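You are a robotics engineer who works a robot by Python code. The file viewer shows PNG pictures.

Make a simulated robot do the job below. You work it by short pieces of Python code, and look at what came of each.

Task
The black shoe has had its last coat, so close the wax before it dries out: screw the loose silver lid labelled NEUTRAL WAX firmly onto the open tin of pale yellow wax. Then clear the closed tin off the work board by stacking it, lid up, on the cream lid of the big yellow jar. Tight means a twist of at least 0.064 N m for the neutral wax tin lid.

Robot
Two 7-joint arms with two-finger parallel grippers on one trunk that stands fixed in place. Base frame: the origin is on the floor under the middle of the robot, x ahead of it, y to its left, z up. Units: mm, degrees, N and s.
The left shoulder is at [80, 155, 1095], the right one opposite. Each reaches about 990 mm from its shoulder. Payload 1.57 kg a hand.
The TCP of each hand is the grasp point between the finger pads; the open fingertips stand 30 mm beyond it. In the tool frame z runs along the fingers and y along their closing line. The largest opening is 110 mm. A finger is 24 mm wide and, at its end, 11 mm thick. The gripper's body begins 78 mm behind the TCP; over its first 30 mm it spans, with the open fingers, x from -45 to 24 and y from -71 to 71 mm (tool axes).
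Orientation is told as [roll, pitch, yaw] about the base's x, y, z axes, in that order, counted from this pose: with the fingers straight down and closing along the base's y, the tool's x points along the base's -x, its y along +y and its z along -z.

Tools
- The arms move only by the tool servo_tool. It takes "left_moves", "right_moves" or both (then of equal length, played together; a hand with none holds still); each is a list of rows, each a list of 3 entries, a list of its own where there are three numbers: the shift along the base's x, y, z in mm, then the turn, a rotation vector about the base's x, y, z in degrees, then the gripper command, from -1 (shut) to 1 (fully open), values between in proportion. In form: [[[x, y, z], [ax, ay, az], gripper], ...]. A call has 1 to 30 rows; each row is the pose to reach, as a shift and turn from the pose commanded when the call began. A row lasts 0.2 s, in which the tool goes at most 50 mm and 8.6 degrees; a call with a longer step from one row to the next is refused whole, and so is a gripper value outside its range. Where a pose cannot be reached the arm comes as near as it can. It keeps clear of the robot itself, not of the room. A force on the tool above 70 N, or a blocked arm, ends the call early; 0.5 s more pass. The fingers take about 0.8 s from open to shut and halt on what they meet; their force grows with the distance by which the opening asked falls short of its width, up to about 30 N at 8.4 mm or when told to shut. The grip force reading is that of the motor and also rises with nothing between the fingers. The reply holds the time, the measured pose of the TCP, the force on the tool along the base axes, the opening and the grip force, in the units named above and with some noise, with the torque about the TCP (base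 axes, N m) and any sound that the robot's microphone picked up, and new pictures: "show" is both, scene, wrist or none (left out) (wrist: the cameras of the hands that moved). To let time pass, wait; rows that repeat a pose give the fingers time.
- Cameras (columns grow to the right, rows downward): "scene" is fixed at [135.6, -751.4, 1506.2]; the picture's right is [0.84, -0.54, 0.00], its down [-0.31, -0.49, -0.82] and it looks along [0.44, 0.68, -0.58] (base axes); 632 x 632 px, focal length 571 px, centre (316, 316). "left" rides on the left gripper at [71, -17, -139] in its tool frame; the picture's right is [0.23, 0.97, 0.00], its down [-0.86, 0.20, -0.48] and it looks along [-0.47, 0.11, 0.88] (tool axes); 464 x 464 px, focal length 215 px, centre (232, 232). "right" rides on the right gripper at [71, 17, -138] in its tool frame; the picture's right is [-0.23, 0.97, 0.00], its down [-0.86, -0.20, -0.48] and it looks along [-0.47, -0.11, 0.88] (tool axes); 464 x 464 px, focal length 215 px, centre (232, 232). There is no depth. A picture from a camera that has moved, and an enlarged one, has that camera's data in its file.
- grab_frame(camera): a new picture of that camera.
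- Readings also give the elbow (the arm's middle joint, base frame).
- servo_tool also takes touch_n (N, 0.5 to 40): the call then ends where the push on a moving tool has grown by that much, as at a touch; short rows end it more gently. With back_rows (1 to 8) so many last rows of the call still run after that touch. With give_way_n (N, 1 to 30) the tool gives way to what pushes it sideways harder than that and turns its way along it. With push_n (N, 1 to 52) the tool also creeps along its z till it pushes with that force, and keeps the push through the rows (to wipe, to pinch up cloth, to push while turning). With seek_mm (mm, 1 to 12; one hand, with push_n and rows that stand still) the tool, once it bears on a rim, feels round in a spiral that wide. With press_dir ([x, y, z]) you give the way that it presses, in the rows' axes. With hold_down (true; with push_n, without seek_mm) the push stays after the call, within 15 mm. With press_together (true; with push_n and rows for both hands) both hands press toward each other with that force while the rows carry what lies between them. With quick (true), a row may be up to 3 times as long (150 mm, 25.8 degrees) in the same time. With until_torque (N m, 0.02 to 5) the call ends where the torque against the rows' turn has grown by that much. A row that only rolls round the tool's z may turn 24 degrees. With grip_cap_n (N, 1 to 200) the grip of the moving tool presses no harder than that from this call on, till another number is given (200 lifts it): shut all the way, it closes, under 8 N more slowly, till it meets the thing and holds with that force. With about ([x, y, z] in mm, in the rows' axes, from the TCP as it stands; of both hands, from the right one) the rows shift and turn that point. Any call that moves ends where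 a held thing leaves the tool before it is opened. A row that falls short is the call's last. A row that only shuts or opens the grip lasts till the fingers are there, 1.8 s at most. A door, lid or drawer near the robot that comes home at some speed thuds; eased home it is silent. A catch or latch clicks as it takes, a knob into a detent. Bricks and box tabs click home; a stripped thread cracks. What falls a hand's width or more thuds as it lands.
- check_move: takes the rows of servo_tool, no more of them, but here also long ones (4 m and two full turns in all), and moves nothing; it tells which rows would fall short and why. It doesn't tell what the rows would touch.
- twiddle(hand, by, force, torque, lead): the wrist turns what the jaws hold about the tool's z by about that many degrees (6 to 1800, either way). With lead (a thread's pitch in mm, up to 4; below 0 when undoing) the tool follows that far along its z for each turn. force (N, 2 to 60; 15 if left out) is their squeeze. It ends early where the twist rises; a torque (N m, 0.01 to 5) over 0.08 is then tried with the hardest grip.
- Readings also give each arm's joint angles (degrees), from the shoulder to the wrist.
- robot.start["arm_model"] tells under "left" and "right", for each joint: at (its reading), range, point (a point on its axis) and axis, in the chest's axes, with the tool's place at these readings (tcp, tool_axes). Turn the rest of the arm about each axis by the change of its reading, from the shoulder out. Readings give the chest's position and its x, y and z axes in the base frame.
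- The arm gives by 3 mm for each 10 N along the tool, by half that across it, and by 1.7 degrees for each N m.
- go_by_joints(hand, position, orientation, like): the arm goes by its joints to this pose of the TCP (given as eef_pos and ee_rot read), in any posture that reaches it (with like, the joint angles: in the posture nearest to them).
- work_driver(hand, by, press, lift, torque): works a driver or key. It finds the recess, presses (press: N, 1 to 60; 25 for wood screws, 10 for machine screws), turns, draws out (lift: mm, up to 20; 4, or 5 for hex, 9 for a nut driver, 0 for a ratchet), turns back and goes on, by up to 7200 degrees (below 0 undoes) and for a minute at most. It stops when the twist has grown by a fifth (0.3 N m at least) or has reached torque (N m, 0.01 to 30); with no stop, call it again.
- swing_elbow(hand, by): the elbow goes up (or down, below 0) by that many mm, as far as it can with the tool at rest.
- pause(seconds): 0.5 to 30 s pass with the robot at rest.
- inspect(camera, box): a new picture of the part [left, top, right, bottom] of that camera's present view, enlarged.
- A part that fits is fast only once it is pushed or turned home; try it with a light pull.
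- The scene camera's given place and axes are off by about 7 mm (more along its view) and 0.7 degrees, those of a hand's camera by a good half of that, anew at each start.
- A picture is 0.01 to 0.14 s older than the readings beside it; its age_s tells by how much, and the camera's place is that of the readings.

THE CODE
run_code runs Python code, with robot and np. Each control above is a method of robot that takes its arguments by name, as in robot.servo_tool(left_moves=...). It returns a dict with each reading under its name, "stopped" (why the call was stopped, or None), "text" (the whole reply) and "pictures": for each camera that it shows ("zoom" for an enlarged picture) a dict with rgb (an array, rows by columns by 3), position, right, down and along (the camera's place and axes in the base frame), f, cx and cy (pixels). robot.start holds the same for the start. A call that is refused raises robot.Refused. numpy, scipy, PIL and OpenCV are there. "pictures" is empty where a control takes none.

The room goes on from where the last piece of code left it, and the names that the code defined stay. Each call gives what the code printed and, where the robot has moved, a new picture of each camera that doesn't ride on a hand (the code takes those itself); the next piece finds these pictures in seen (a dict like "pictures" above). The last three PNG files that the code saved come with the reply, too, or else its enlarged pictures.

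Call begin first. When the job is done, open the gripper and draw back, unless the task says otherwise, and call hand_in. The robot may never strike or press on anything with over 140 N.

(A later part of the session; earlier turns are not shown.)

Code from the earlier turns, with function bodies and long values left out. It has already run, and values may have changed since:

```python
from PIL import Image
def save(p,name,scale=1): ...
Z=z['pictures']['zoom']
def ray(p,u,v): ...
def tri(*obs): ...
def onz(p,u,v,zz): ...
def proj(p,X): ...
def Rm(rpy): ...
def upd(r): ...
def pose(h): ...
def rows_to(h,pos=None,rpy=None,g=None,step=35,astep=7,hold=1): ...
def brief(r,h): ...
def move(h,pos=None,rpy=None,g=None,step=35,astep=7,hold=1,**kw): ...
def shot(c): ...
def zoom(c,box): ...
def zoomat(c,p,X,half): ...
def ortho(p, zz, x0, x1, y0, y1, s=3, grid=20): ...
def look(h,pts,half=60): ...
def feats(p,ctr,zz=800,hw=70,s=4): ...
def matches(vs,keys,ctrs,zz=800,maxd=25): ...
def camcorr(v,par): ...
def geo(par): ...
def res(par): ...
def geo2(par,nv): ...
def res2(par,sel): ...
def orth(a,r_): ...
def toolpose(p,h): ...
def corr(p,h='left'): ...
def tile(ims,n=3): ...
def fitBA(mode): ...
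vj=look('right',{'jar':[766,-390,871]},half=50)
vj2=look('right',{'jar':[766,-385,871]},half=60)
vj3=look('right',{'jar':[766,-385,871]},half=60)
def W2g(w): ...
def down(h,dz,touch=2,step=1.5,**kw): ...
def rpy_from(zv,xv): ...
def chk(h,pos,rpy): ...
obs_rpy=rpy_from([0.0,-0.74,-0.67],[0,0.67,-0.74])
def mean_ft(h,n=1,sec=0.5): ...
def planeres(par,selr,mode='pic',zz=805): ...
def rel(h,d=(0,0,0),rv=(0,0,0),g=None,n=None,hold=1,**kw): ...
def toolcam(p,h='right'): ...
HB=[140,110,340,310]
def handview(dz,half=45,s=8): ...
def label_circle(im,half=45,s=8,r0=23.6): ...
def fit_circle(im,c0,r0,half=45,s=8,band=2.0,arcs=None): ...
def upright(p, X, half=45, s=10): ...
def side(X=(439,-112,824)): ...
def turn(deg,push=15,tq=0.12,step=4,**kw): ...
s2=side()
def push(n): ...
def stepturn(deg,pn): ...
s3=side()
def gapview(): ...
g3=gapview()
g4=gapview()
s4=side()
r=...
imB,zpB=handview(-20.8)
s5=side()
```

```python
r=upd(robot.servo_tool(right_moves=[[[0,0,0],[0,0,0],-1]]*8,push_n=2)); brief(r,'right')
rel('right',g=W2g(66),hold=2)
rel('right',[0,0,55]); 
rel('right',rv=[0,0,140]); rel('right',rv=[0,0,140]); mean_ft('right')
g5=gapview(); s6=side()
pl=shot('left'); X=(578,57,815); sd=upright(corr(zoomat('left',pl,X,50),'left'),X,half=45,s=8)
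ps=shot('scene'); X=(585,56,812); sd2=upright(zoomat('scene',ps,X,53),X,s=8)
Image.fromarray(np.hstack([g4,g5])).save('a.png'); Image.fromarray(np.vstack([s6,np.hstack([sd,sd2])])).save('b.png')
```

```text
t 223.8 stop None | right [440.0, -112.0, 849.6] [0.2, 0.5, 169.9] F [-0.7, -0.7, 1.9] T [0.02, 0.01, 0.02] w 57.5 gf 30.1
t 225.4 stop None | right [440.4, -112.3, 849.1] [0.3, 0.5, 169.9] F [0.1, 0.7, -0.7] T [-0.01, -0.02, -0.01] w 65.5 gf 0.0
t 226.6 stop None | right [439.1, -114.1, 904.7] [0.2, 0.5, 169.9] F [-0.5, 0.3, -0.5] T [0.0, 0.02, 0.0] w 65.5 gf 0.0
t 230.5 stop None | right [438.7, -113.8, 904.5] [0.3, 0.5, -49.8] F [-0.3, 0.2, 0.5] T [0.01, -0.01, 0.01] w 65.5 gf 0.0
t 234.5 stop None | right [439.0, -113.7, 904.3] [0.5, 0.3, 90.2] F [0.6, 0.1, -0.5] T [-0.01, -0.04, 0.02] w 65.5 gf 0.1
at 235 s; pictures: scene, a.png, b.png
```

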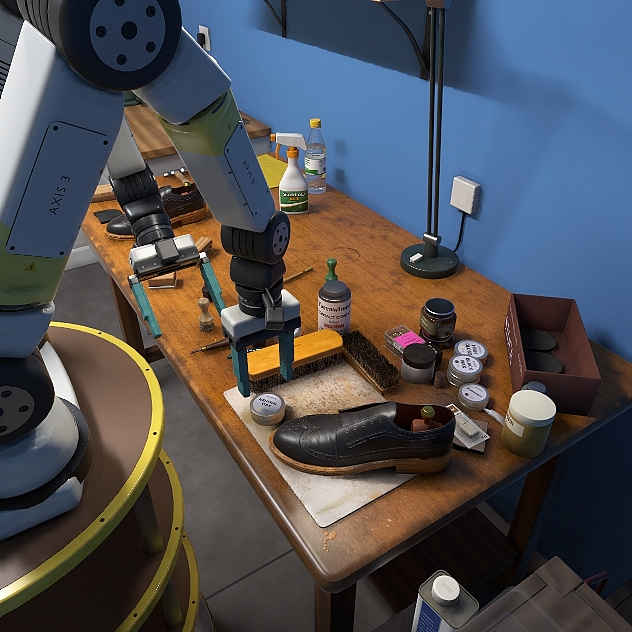

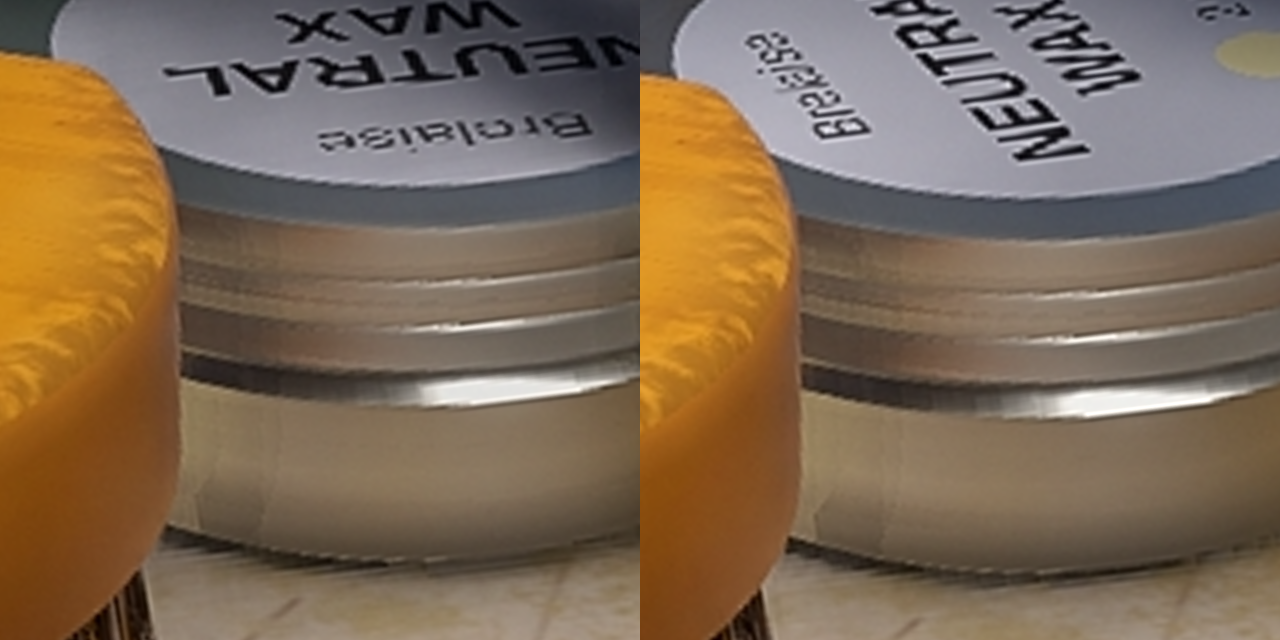

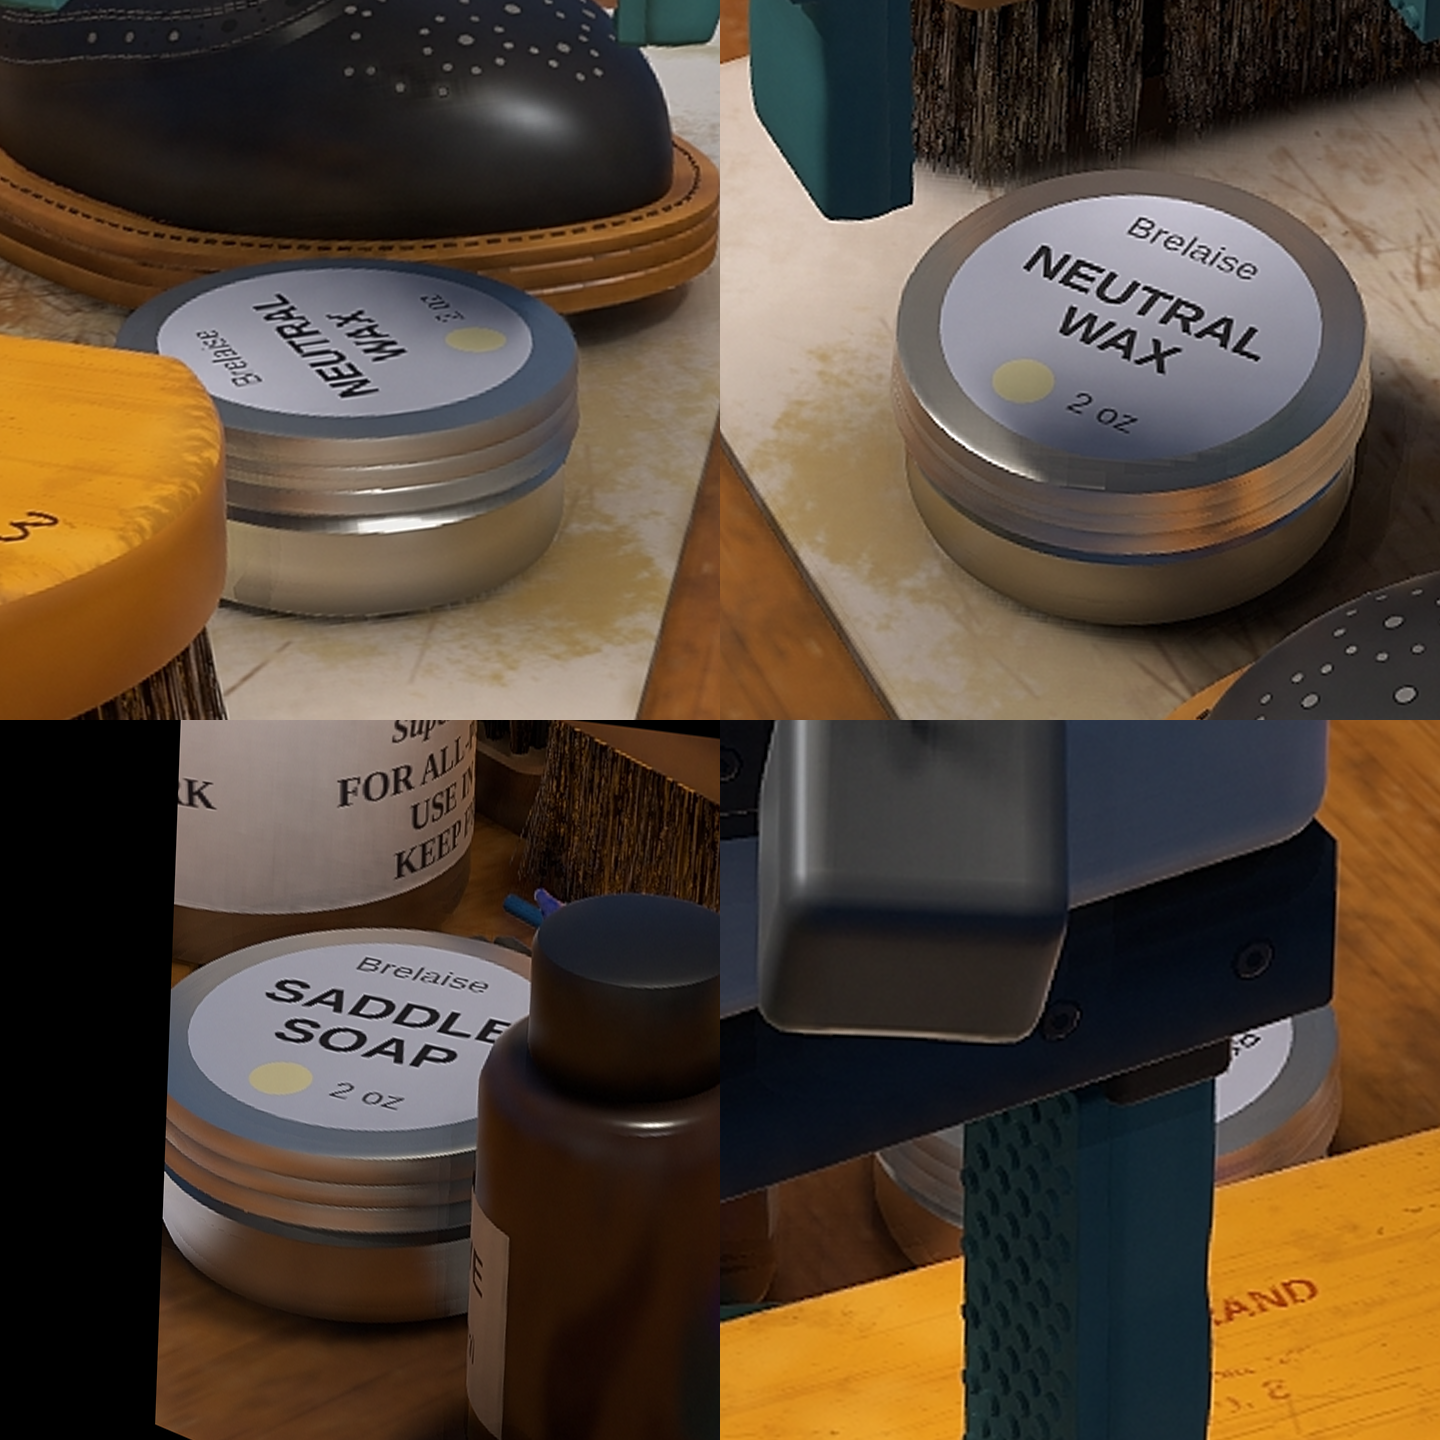

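```python
for zz in (872,878,884):
    out=[]
    for v in (vj,vj2,vj3):
        im=ortho(corr(v['jar'],'right'),zz,760-45,760+45,-383-45,-383+45,8,0)
        out.append(fit_circle(im,[0,0],34.5,band=5))
    print(zz,out)
Image.fromarray(tile([ortho(corr(v['jar'],'right'),878,715,825,-435,-325,4.5,10) for v in (vj,vj2,vj3)])).save('a.png')
move('right',[440,-113,875],[0,0,90],g=W2g(76),step=15); mean_ft('right')
im,zp=handview(829.5-pose('right')[0][2]); c=fit_circle(im,[0,0],23.7,band=4); print(c); Image.fromarray(im).save('b.png')
```

```text
872 [array([-0.04, -2.57, 35.12]), array([ 3.79, -4.36, 34.96]), array([ 0.67,  3.03, 34.91])]
878 [array([ 4.23, -3.57, 34.02]), array([ 2.09, -4.08, 34.14]), array([ 0.48,  1.17, 34.09])]
884 [array([ 1.17, -3.  , 33.3 ]), array([ 0.39, -3.8 , 33.32]), array([ 0.29, -0.68, 33.26])]
t 235.7 stop None | right [440.5, -112.1, 874.5] [0.1, 0.6, 90.0] F [0.4, 0.9, 0.1] T [0.01, 0.0, 0.01] w 75.4 gf 0.1
[ 1.09 -0.09 23.78]
at 236 s; pictures: scene, a.png, b.png
```

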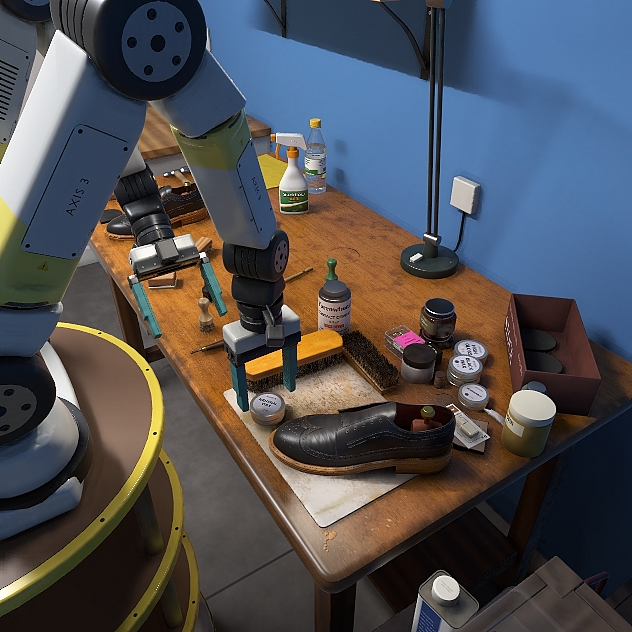

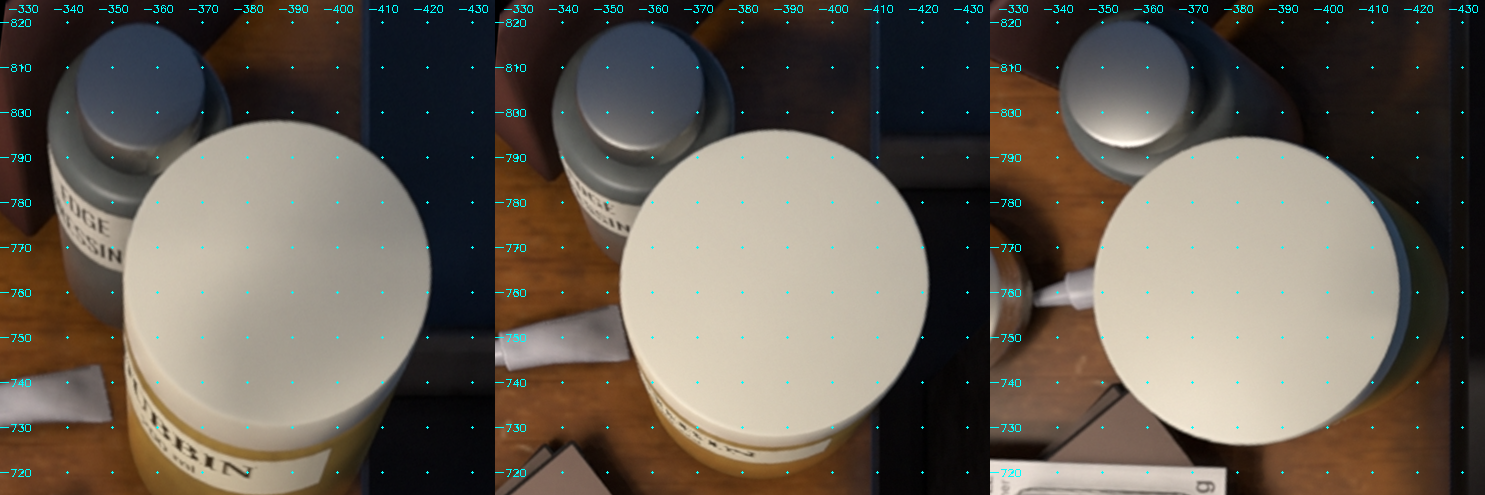

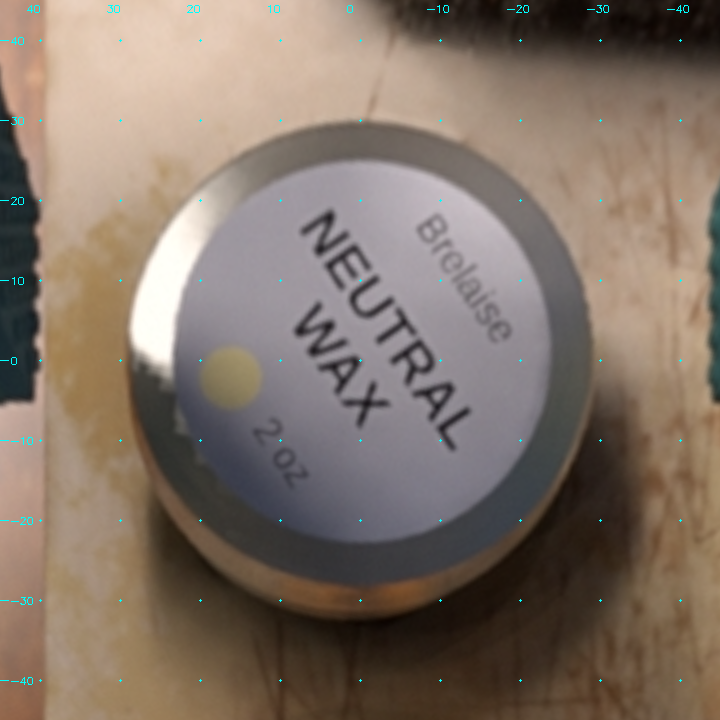

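```python
rel('right',[-0.4,0.7,-15],rv=[0,-0.4,0]); r=down('right',14,touch=4,step=3.5)
rel('right',g=-1,hold=3,grip_cap_n=22); print(mean_ft('right'),pose('right')[0])
z_grip=pose('right')[0][2]
rel('right',[0,0,30],n=4); print(mean_ft('right',3))
Image.fromarray(side((440,-112,848))).save('b.png')
im,zp=handview(829.5-z_grip); c_held=fit_circle(im,[0,0],23.7,band=3); print(c_held)
```

```text
t 236.9 stop None | right [441.4, -111.6, 859.8] [-0.6, 0.4, 90.0] F [1.2, 0.1, -0.2] T [0.02, 0.0, 0.0] w 75.4 gf 0.1
t 238.1 stop None | right [440.2, -110.5, 845.6] [-0.6, 0.4, 90.0] F [-0.2, 0.2, -0.6] T [0.03, 0.0, -0.01] w 75.4 gf 0.0
t 239.9 stop None | right [440.9, -110.3, 846.1] [-0.3, 0.4, 90.0] F [-0.4, -0.4, -0.1] T [-0.01, 0.02, -0.05] w 58.3 gf 18.1
(array([-0.15, -0.17, -0.28]), array([ 0.  , -0.04, -0.01])) [ 440.9 -110.3  846.1]
t 241.5 stop None | right [440.2, -109.9, 875.1] [-0.4, 0.4, 90.1] F [-0.5, 0.4, 0.0] T [-0.01, 0.02, -0.01] w 58.3 gf 18.4
(array([ 0.08,  0.24, -0.63]), array([ 0.003,  0.01 , -0.003]))
[-0.18 -0.64 23.81]
at 243 s; pictures: scene, b.png
```

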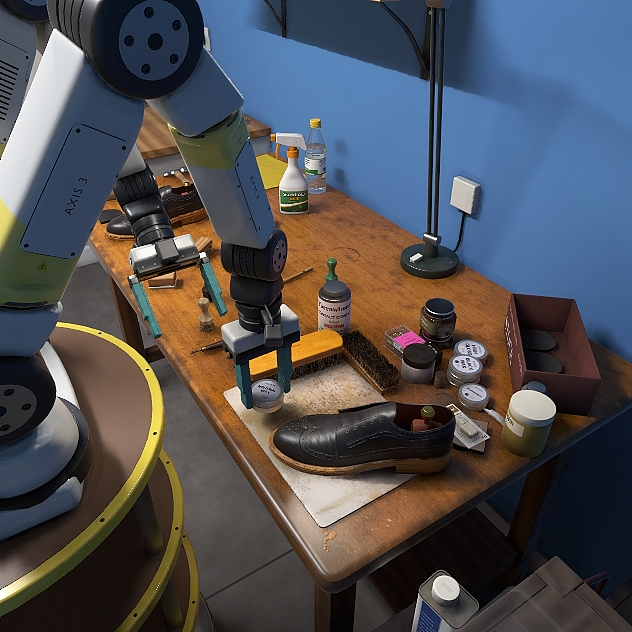

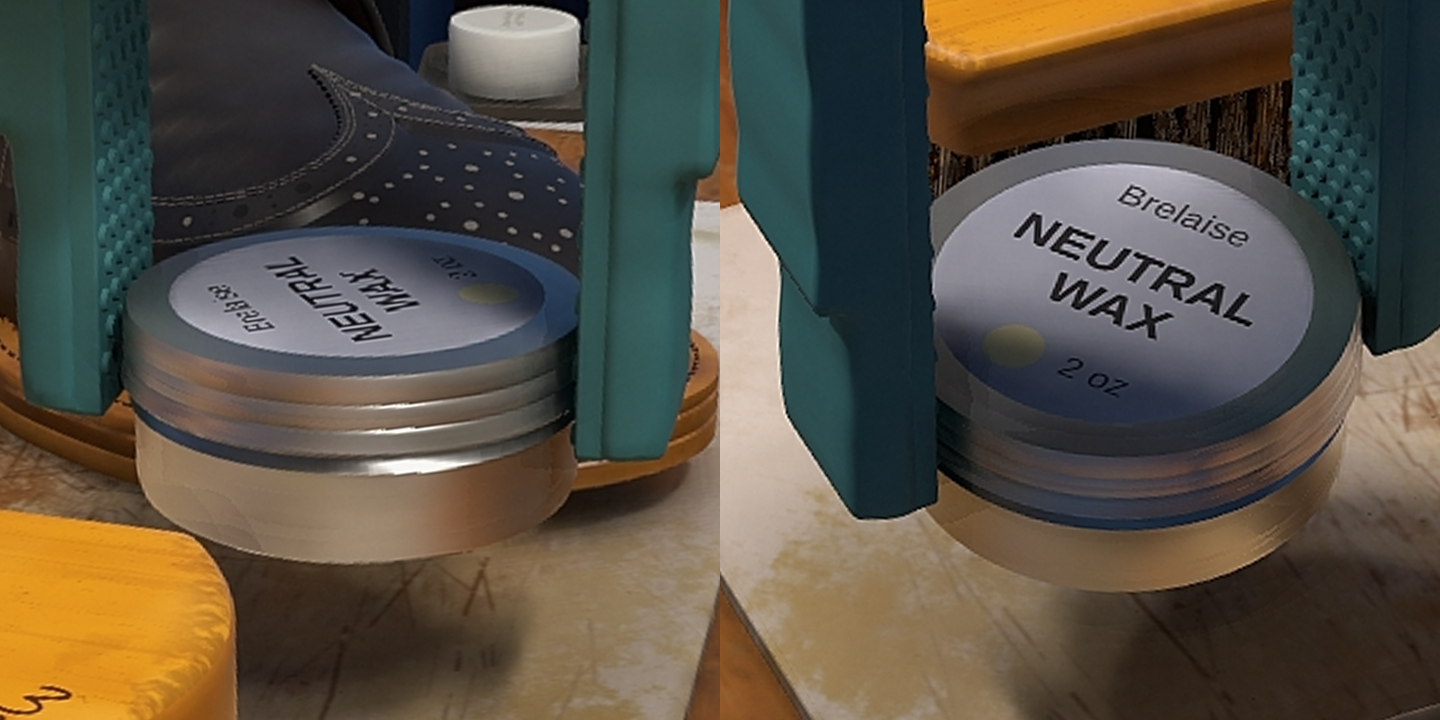

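```python
move('right',[445,-118,1000],[0,0,90],step=25)
move('right',[640,-290,1010],[0,0,50],step=25)
move('right',[760.5,-385,1000],[0,0,30],step=20); print(mean_ft('right',2),pose('right')[0])
zp=zoom('right',[140,80,340,280]); im=ortho(toolcam(zp),885-pose('right')[0][2],-45,45,-45,45,8,10)
print(fit_circle(im,[0,0],33.3,band=5,arcs=[(115,245)]))
Image.fromarray(im).save('a.png'); save(zoom('scene',[470,320,610,460]),'b.png')
im,zp=handview(829.5-z_grip); print(fit_circle(im,[0,0],23.7,band=3))
```

```text
t 244.7 stop None | right [446.3, -119.2, 1001.4] [0.0, 0.1, 89.9] F [0.4, 0.6, -0.3] T [-0.03, 0.01, 0.01] w 58.3 gf 17.8
t 247.5 stop None | right [640.4, -290.3, 1009.4] [-0.3, -0.2, 50.2] F [0.7, 0.1, -0.8] T [-0.01, -0.03, -0.01] w 58.3 gf 18.1
t 250.4 stop None | right [758.9, -385.7, 999.2] [0.0, 0.0, 29.8] F [0.2, -0.2, -0.2] T [-0.01, -0.01, -0.01] w 58.3 gf 17.9
(array([-0.13, -0.06, -0.48]), array([-0.015,  0.02 ,  0.005])) [ 759.1 -385.6  999.3]
[ 1.79 -0.54 34.55]
[-0.28 -0.67 23.8 ]
at 251 s; pictures: scene, a.png, b.png
```

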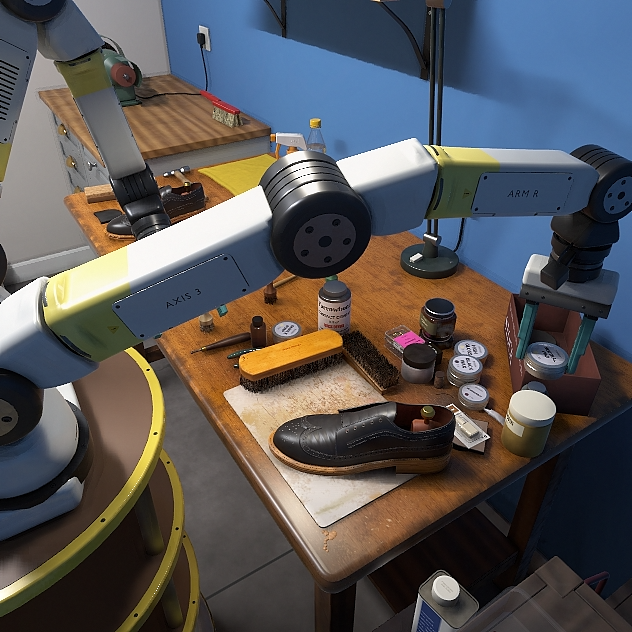

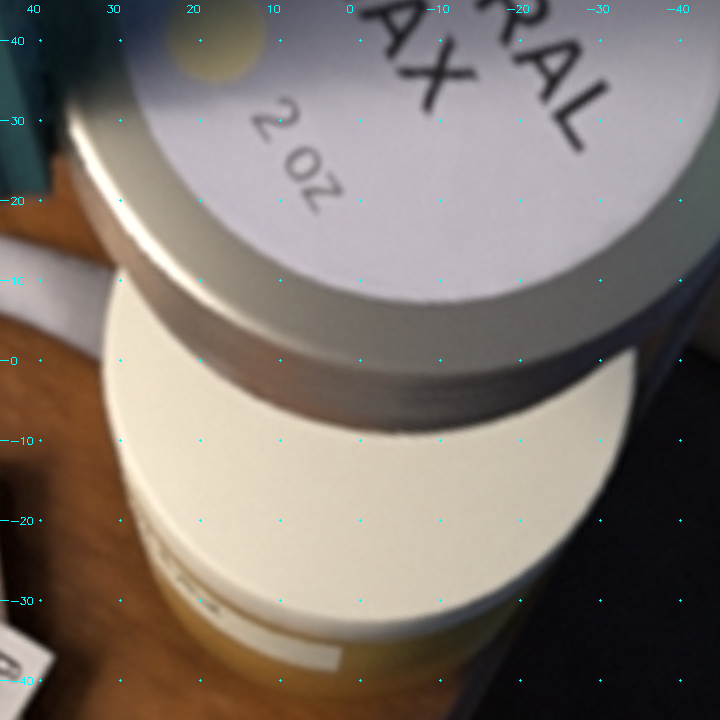

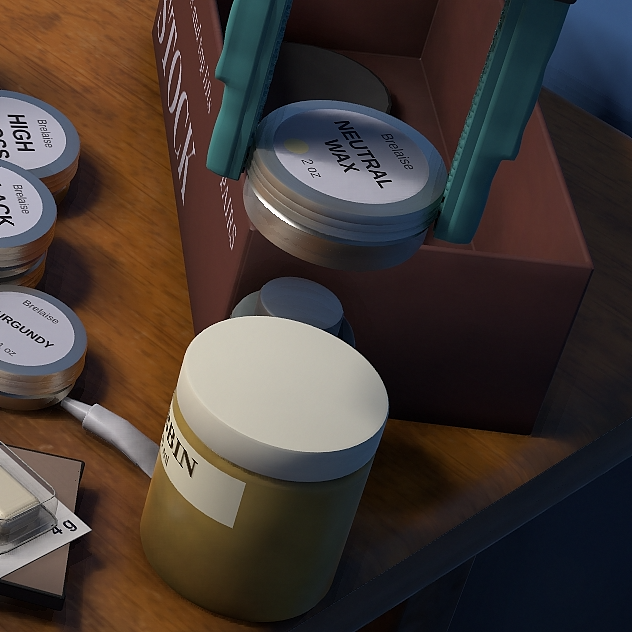

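```python
rel('right',[1,0,-57],n=6); print(mean_ft('right'),pose('right')[0])
r=down('right',24,touch=3,step=1); print(mean_ft('right',2),pose('right')[0])
zp=zoom('right',HB); save(zp,'a.png',2); save(zoom('scene',[480,345,590,455]),'b.png')
```

```text
t 253.0 stop None | right [760.2, -384.7, 943.0] [0.0, 0.0, 29.8] F [0.5, 0.2, -0.4] T [0.02, 0.02, -0.02] w 58.3 gf 18.2
(array([ 0.32,  0.26, -0.5 ]), array([-0.02,  0.02,  0.01])) [ 760.1 -384.6  943.2]
t 258.1 stop stopped in row 21 (right hand): the force on the tool changed by as much as was asked; the commanded pose now lies on the row's line, as far along as the tool got | right [759.4, -384.9, 925.6] [0.0, 0.1, 29.8] F [0.1, 0.7, -0.5] T [0.0, 0.0, 0.0] w 58.3 gf 17.6
(array([ 0.06, -0.23, -0.22]), array([-0.04 , -0.015,  0.01 ])) [ 759.3 -384.5  925.6]
at 259 s; pictures: scene, a.png, b.png
```

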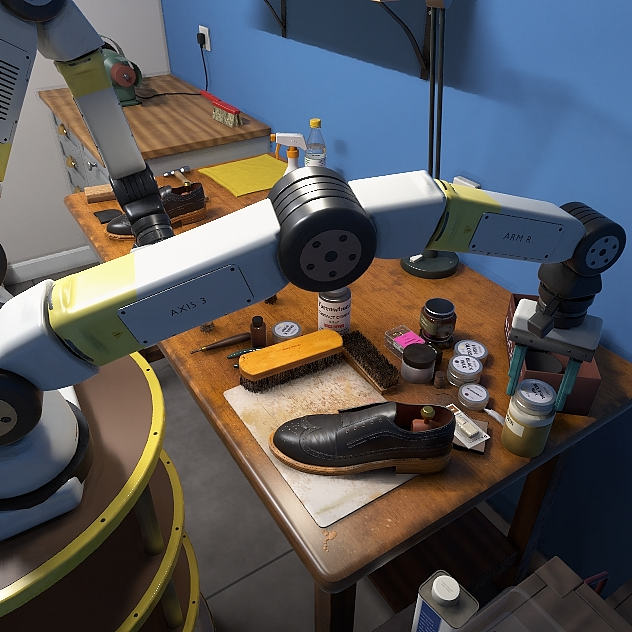

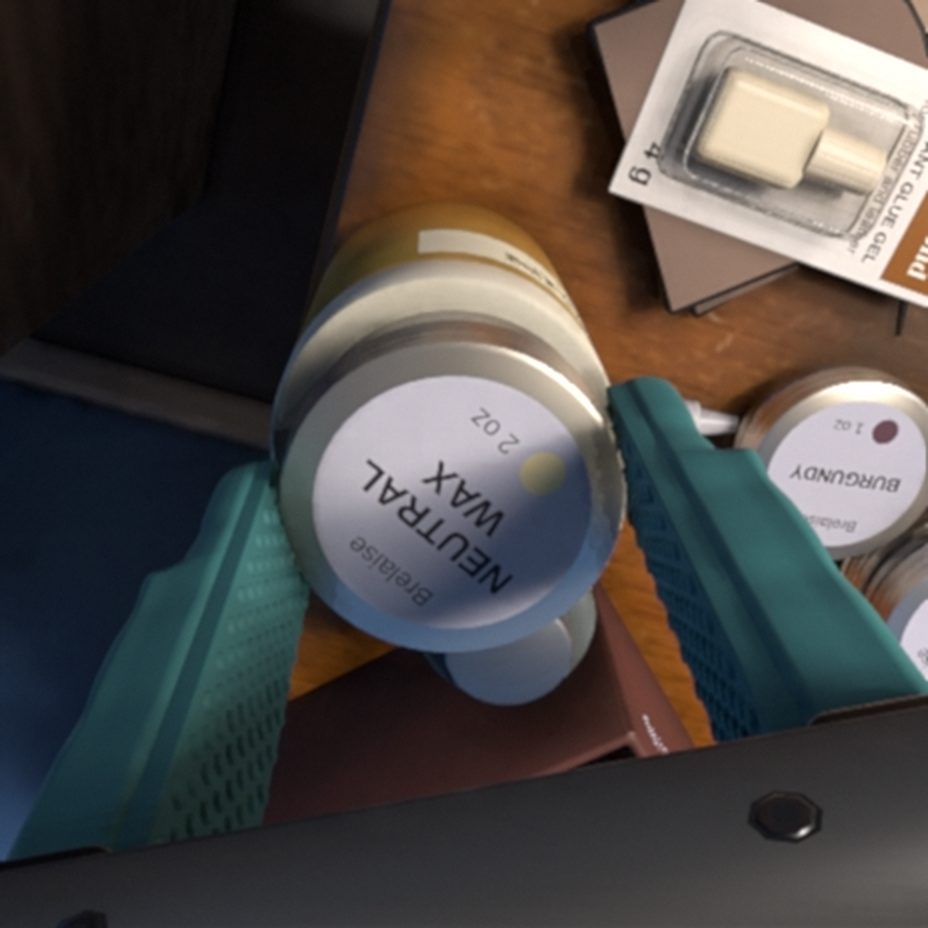

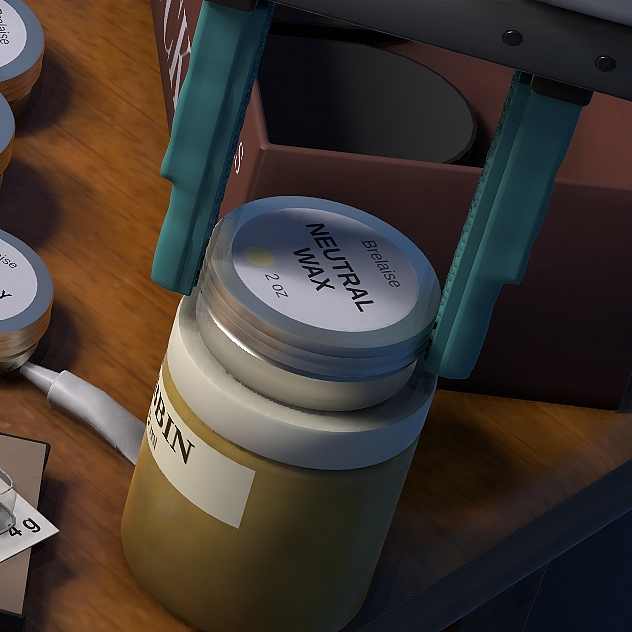

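```python
rel('right',[0,0,-0.4]); rel('right',g=W2g(66),hold=2); rel('right',g=W2g(84),hold=2)
rel('right',[0,0,75],n=6); mean_ft('right')
zp=zoom('right',[140,80,340,280]); zt=pose('right')[0][2]
im=ortho(toolcam(zp),885-zt,-45,45,-45,45,8,10); im2=ortho(toolcam(zp),909.5-zt,-45,45,-45,45,8,10)
print('tin',fit_circle(im2,[0,0],23.7,band=3))
Image.fromarray(np.hstack([im,im2])).save('a.png')
move('right',[620,-420,1060],[0,0,10],g=1.0)
move('right',[445,-453,1076],[0,0,0])
move('left',[400,90,1020],obs_rpy); move('left',[500,150,1100],[0,0,0])
r=upd(robot.pause(seconds=2))
save(zoom('scene',[480,355,590,465]),'b.png')
Image.fromarray(np.hstack([Z['rgb'],zoom('scene',[210,290,410,490])['rgb']])).save('c.png')
```

```text
t 259.7 stop None | right [759.3, -384.5, 925.6] [0.0, 0.0, 29.8] F [-0.2, 0.4, 0.1] T [-0.02, 0.03, 0.03] w 58.3 gf 18.4
t 260.9 stop None | right [759.3, -384.8, 925.6] [0.0, 0.1, 29.8] F [-0.7, -0.1, -0.3] T [-0.02, -0.01, 0.0] w 66.2 gf 0.1
t 262.1 stop None | right [761.2, -384.1, 925.6] [0.1, 0.1, 29.8] F [-0.1, -0.1, 0.4] T [-0.02, -0.01, 0.0] w 84.5 gf 0.1
t 264.0 stop None | right [760.1, -384.4, 1000.1] [0.1, 0.1, 29.8] F [0.7, 0.2, 0.1] T [-0.02, 0.0, 0.01] w 84.5 gf 0.2
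tin [-0.19  0.25 23.68]
t 266.5 stop None | right [620.2, -420.0, 1060.7] [0.1, -0.2, 10.3] F [-0.1, 0.6, -0.3] T [0.0, -0.04, 0.04] w 110.0 gf 0.0
t 268.2 stop None | right [445.3, -451.8, 1076.9] [0.1, -0.1, -0.4] F [0.0, -0.5, -0.1] T [0.01, -0.01, 0.04] w 110.0 gf 0.1
t 269.3 stop None | left [399.9, 89.2, 1020.1] [-0.2, -47.7, -89.8] F [0.2, -0.1, 0.9] T [-0.02, 0.02, 0.01] w 110.1 gf 0.0
t 272.7 stop None | left [500.6, 151.1, 1100.7] [0.1, -0.1, -0.1] F [-0.6, -0.6, 0.1] T [0.0, 0.03, 0.04] w 110.1 gf 0.1
at 275 s; pictures: scene, a.png, b.png, c.png
```

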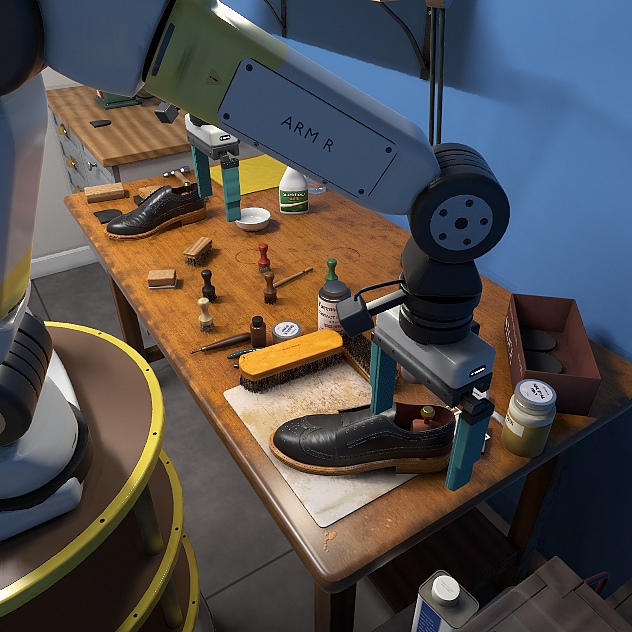

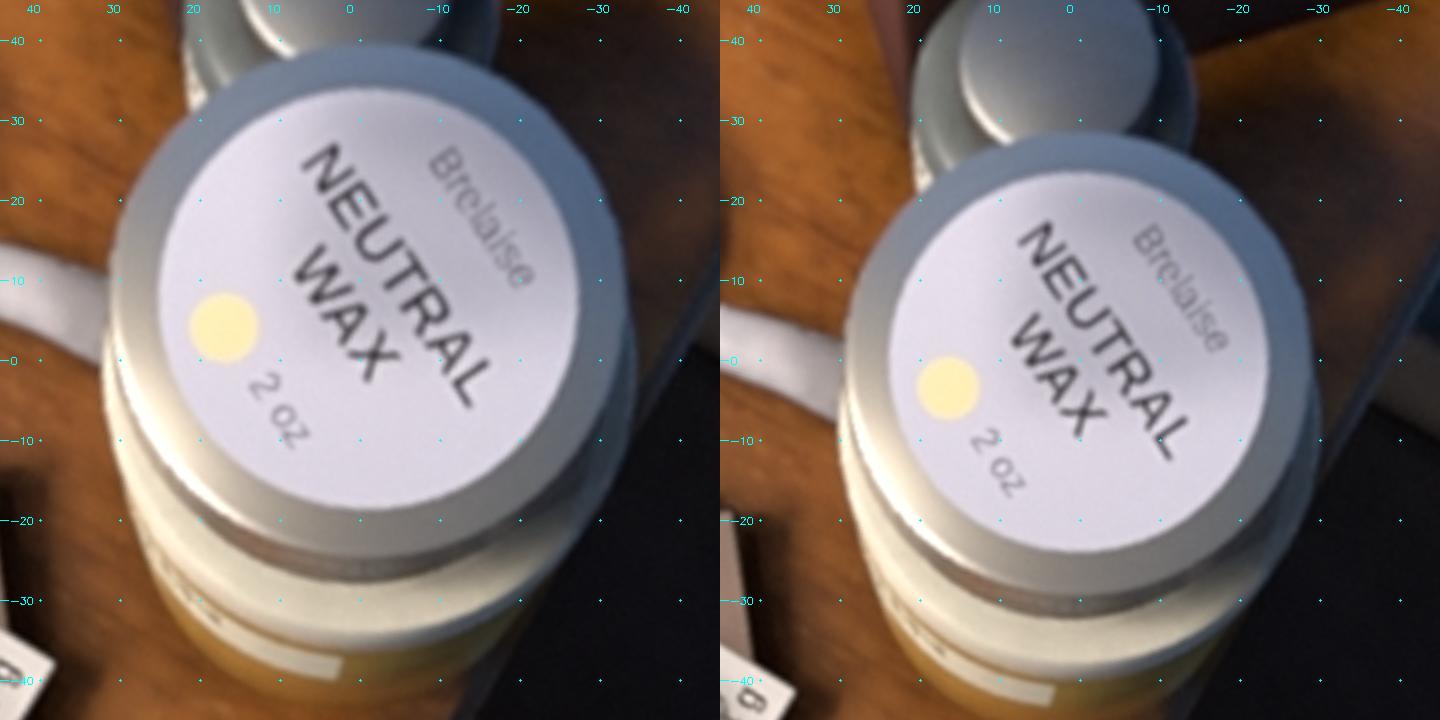

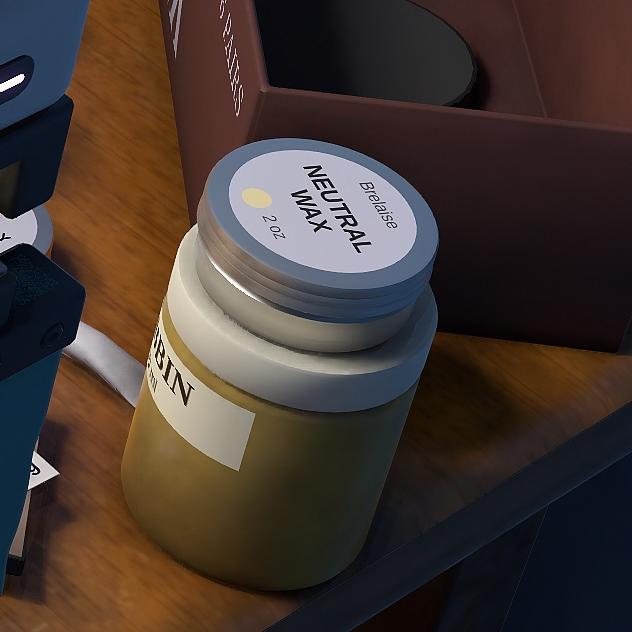

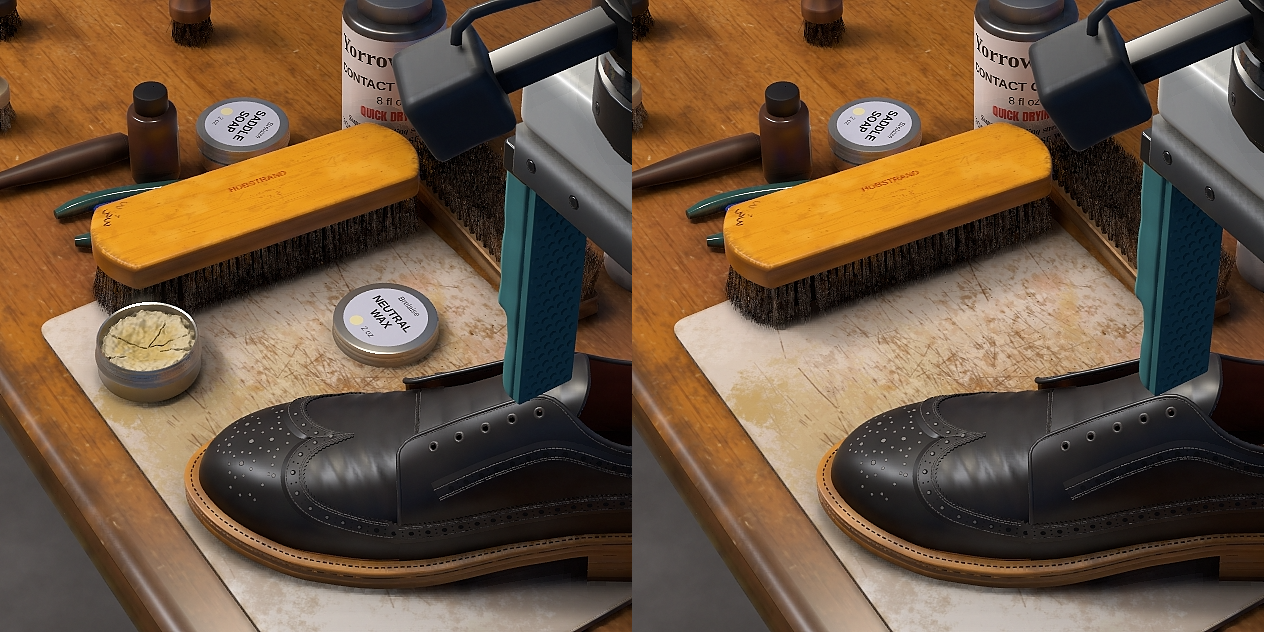

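Request:
hand_in()

```text
Handed in.
```

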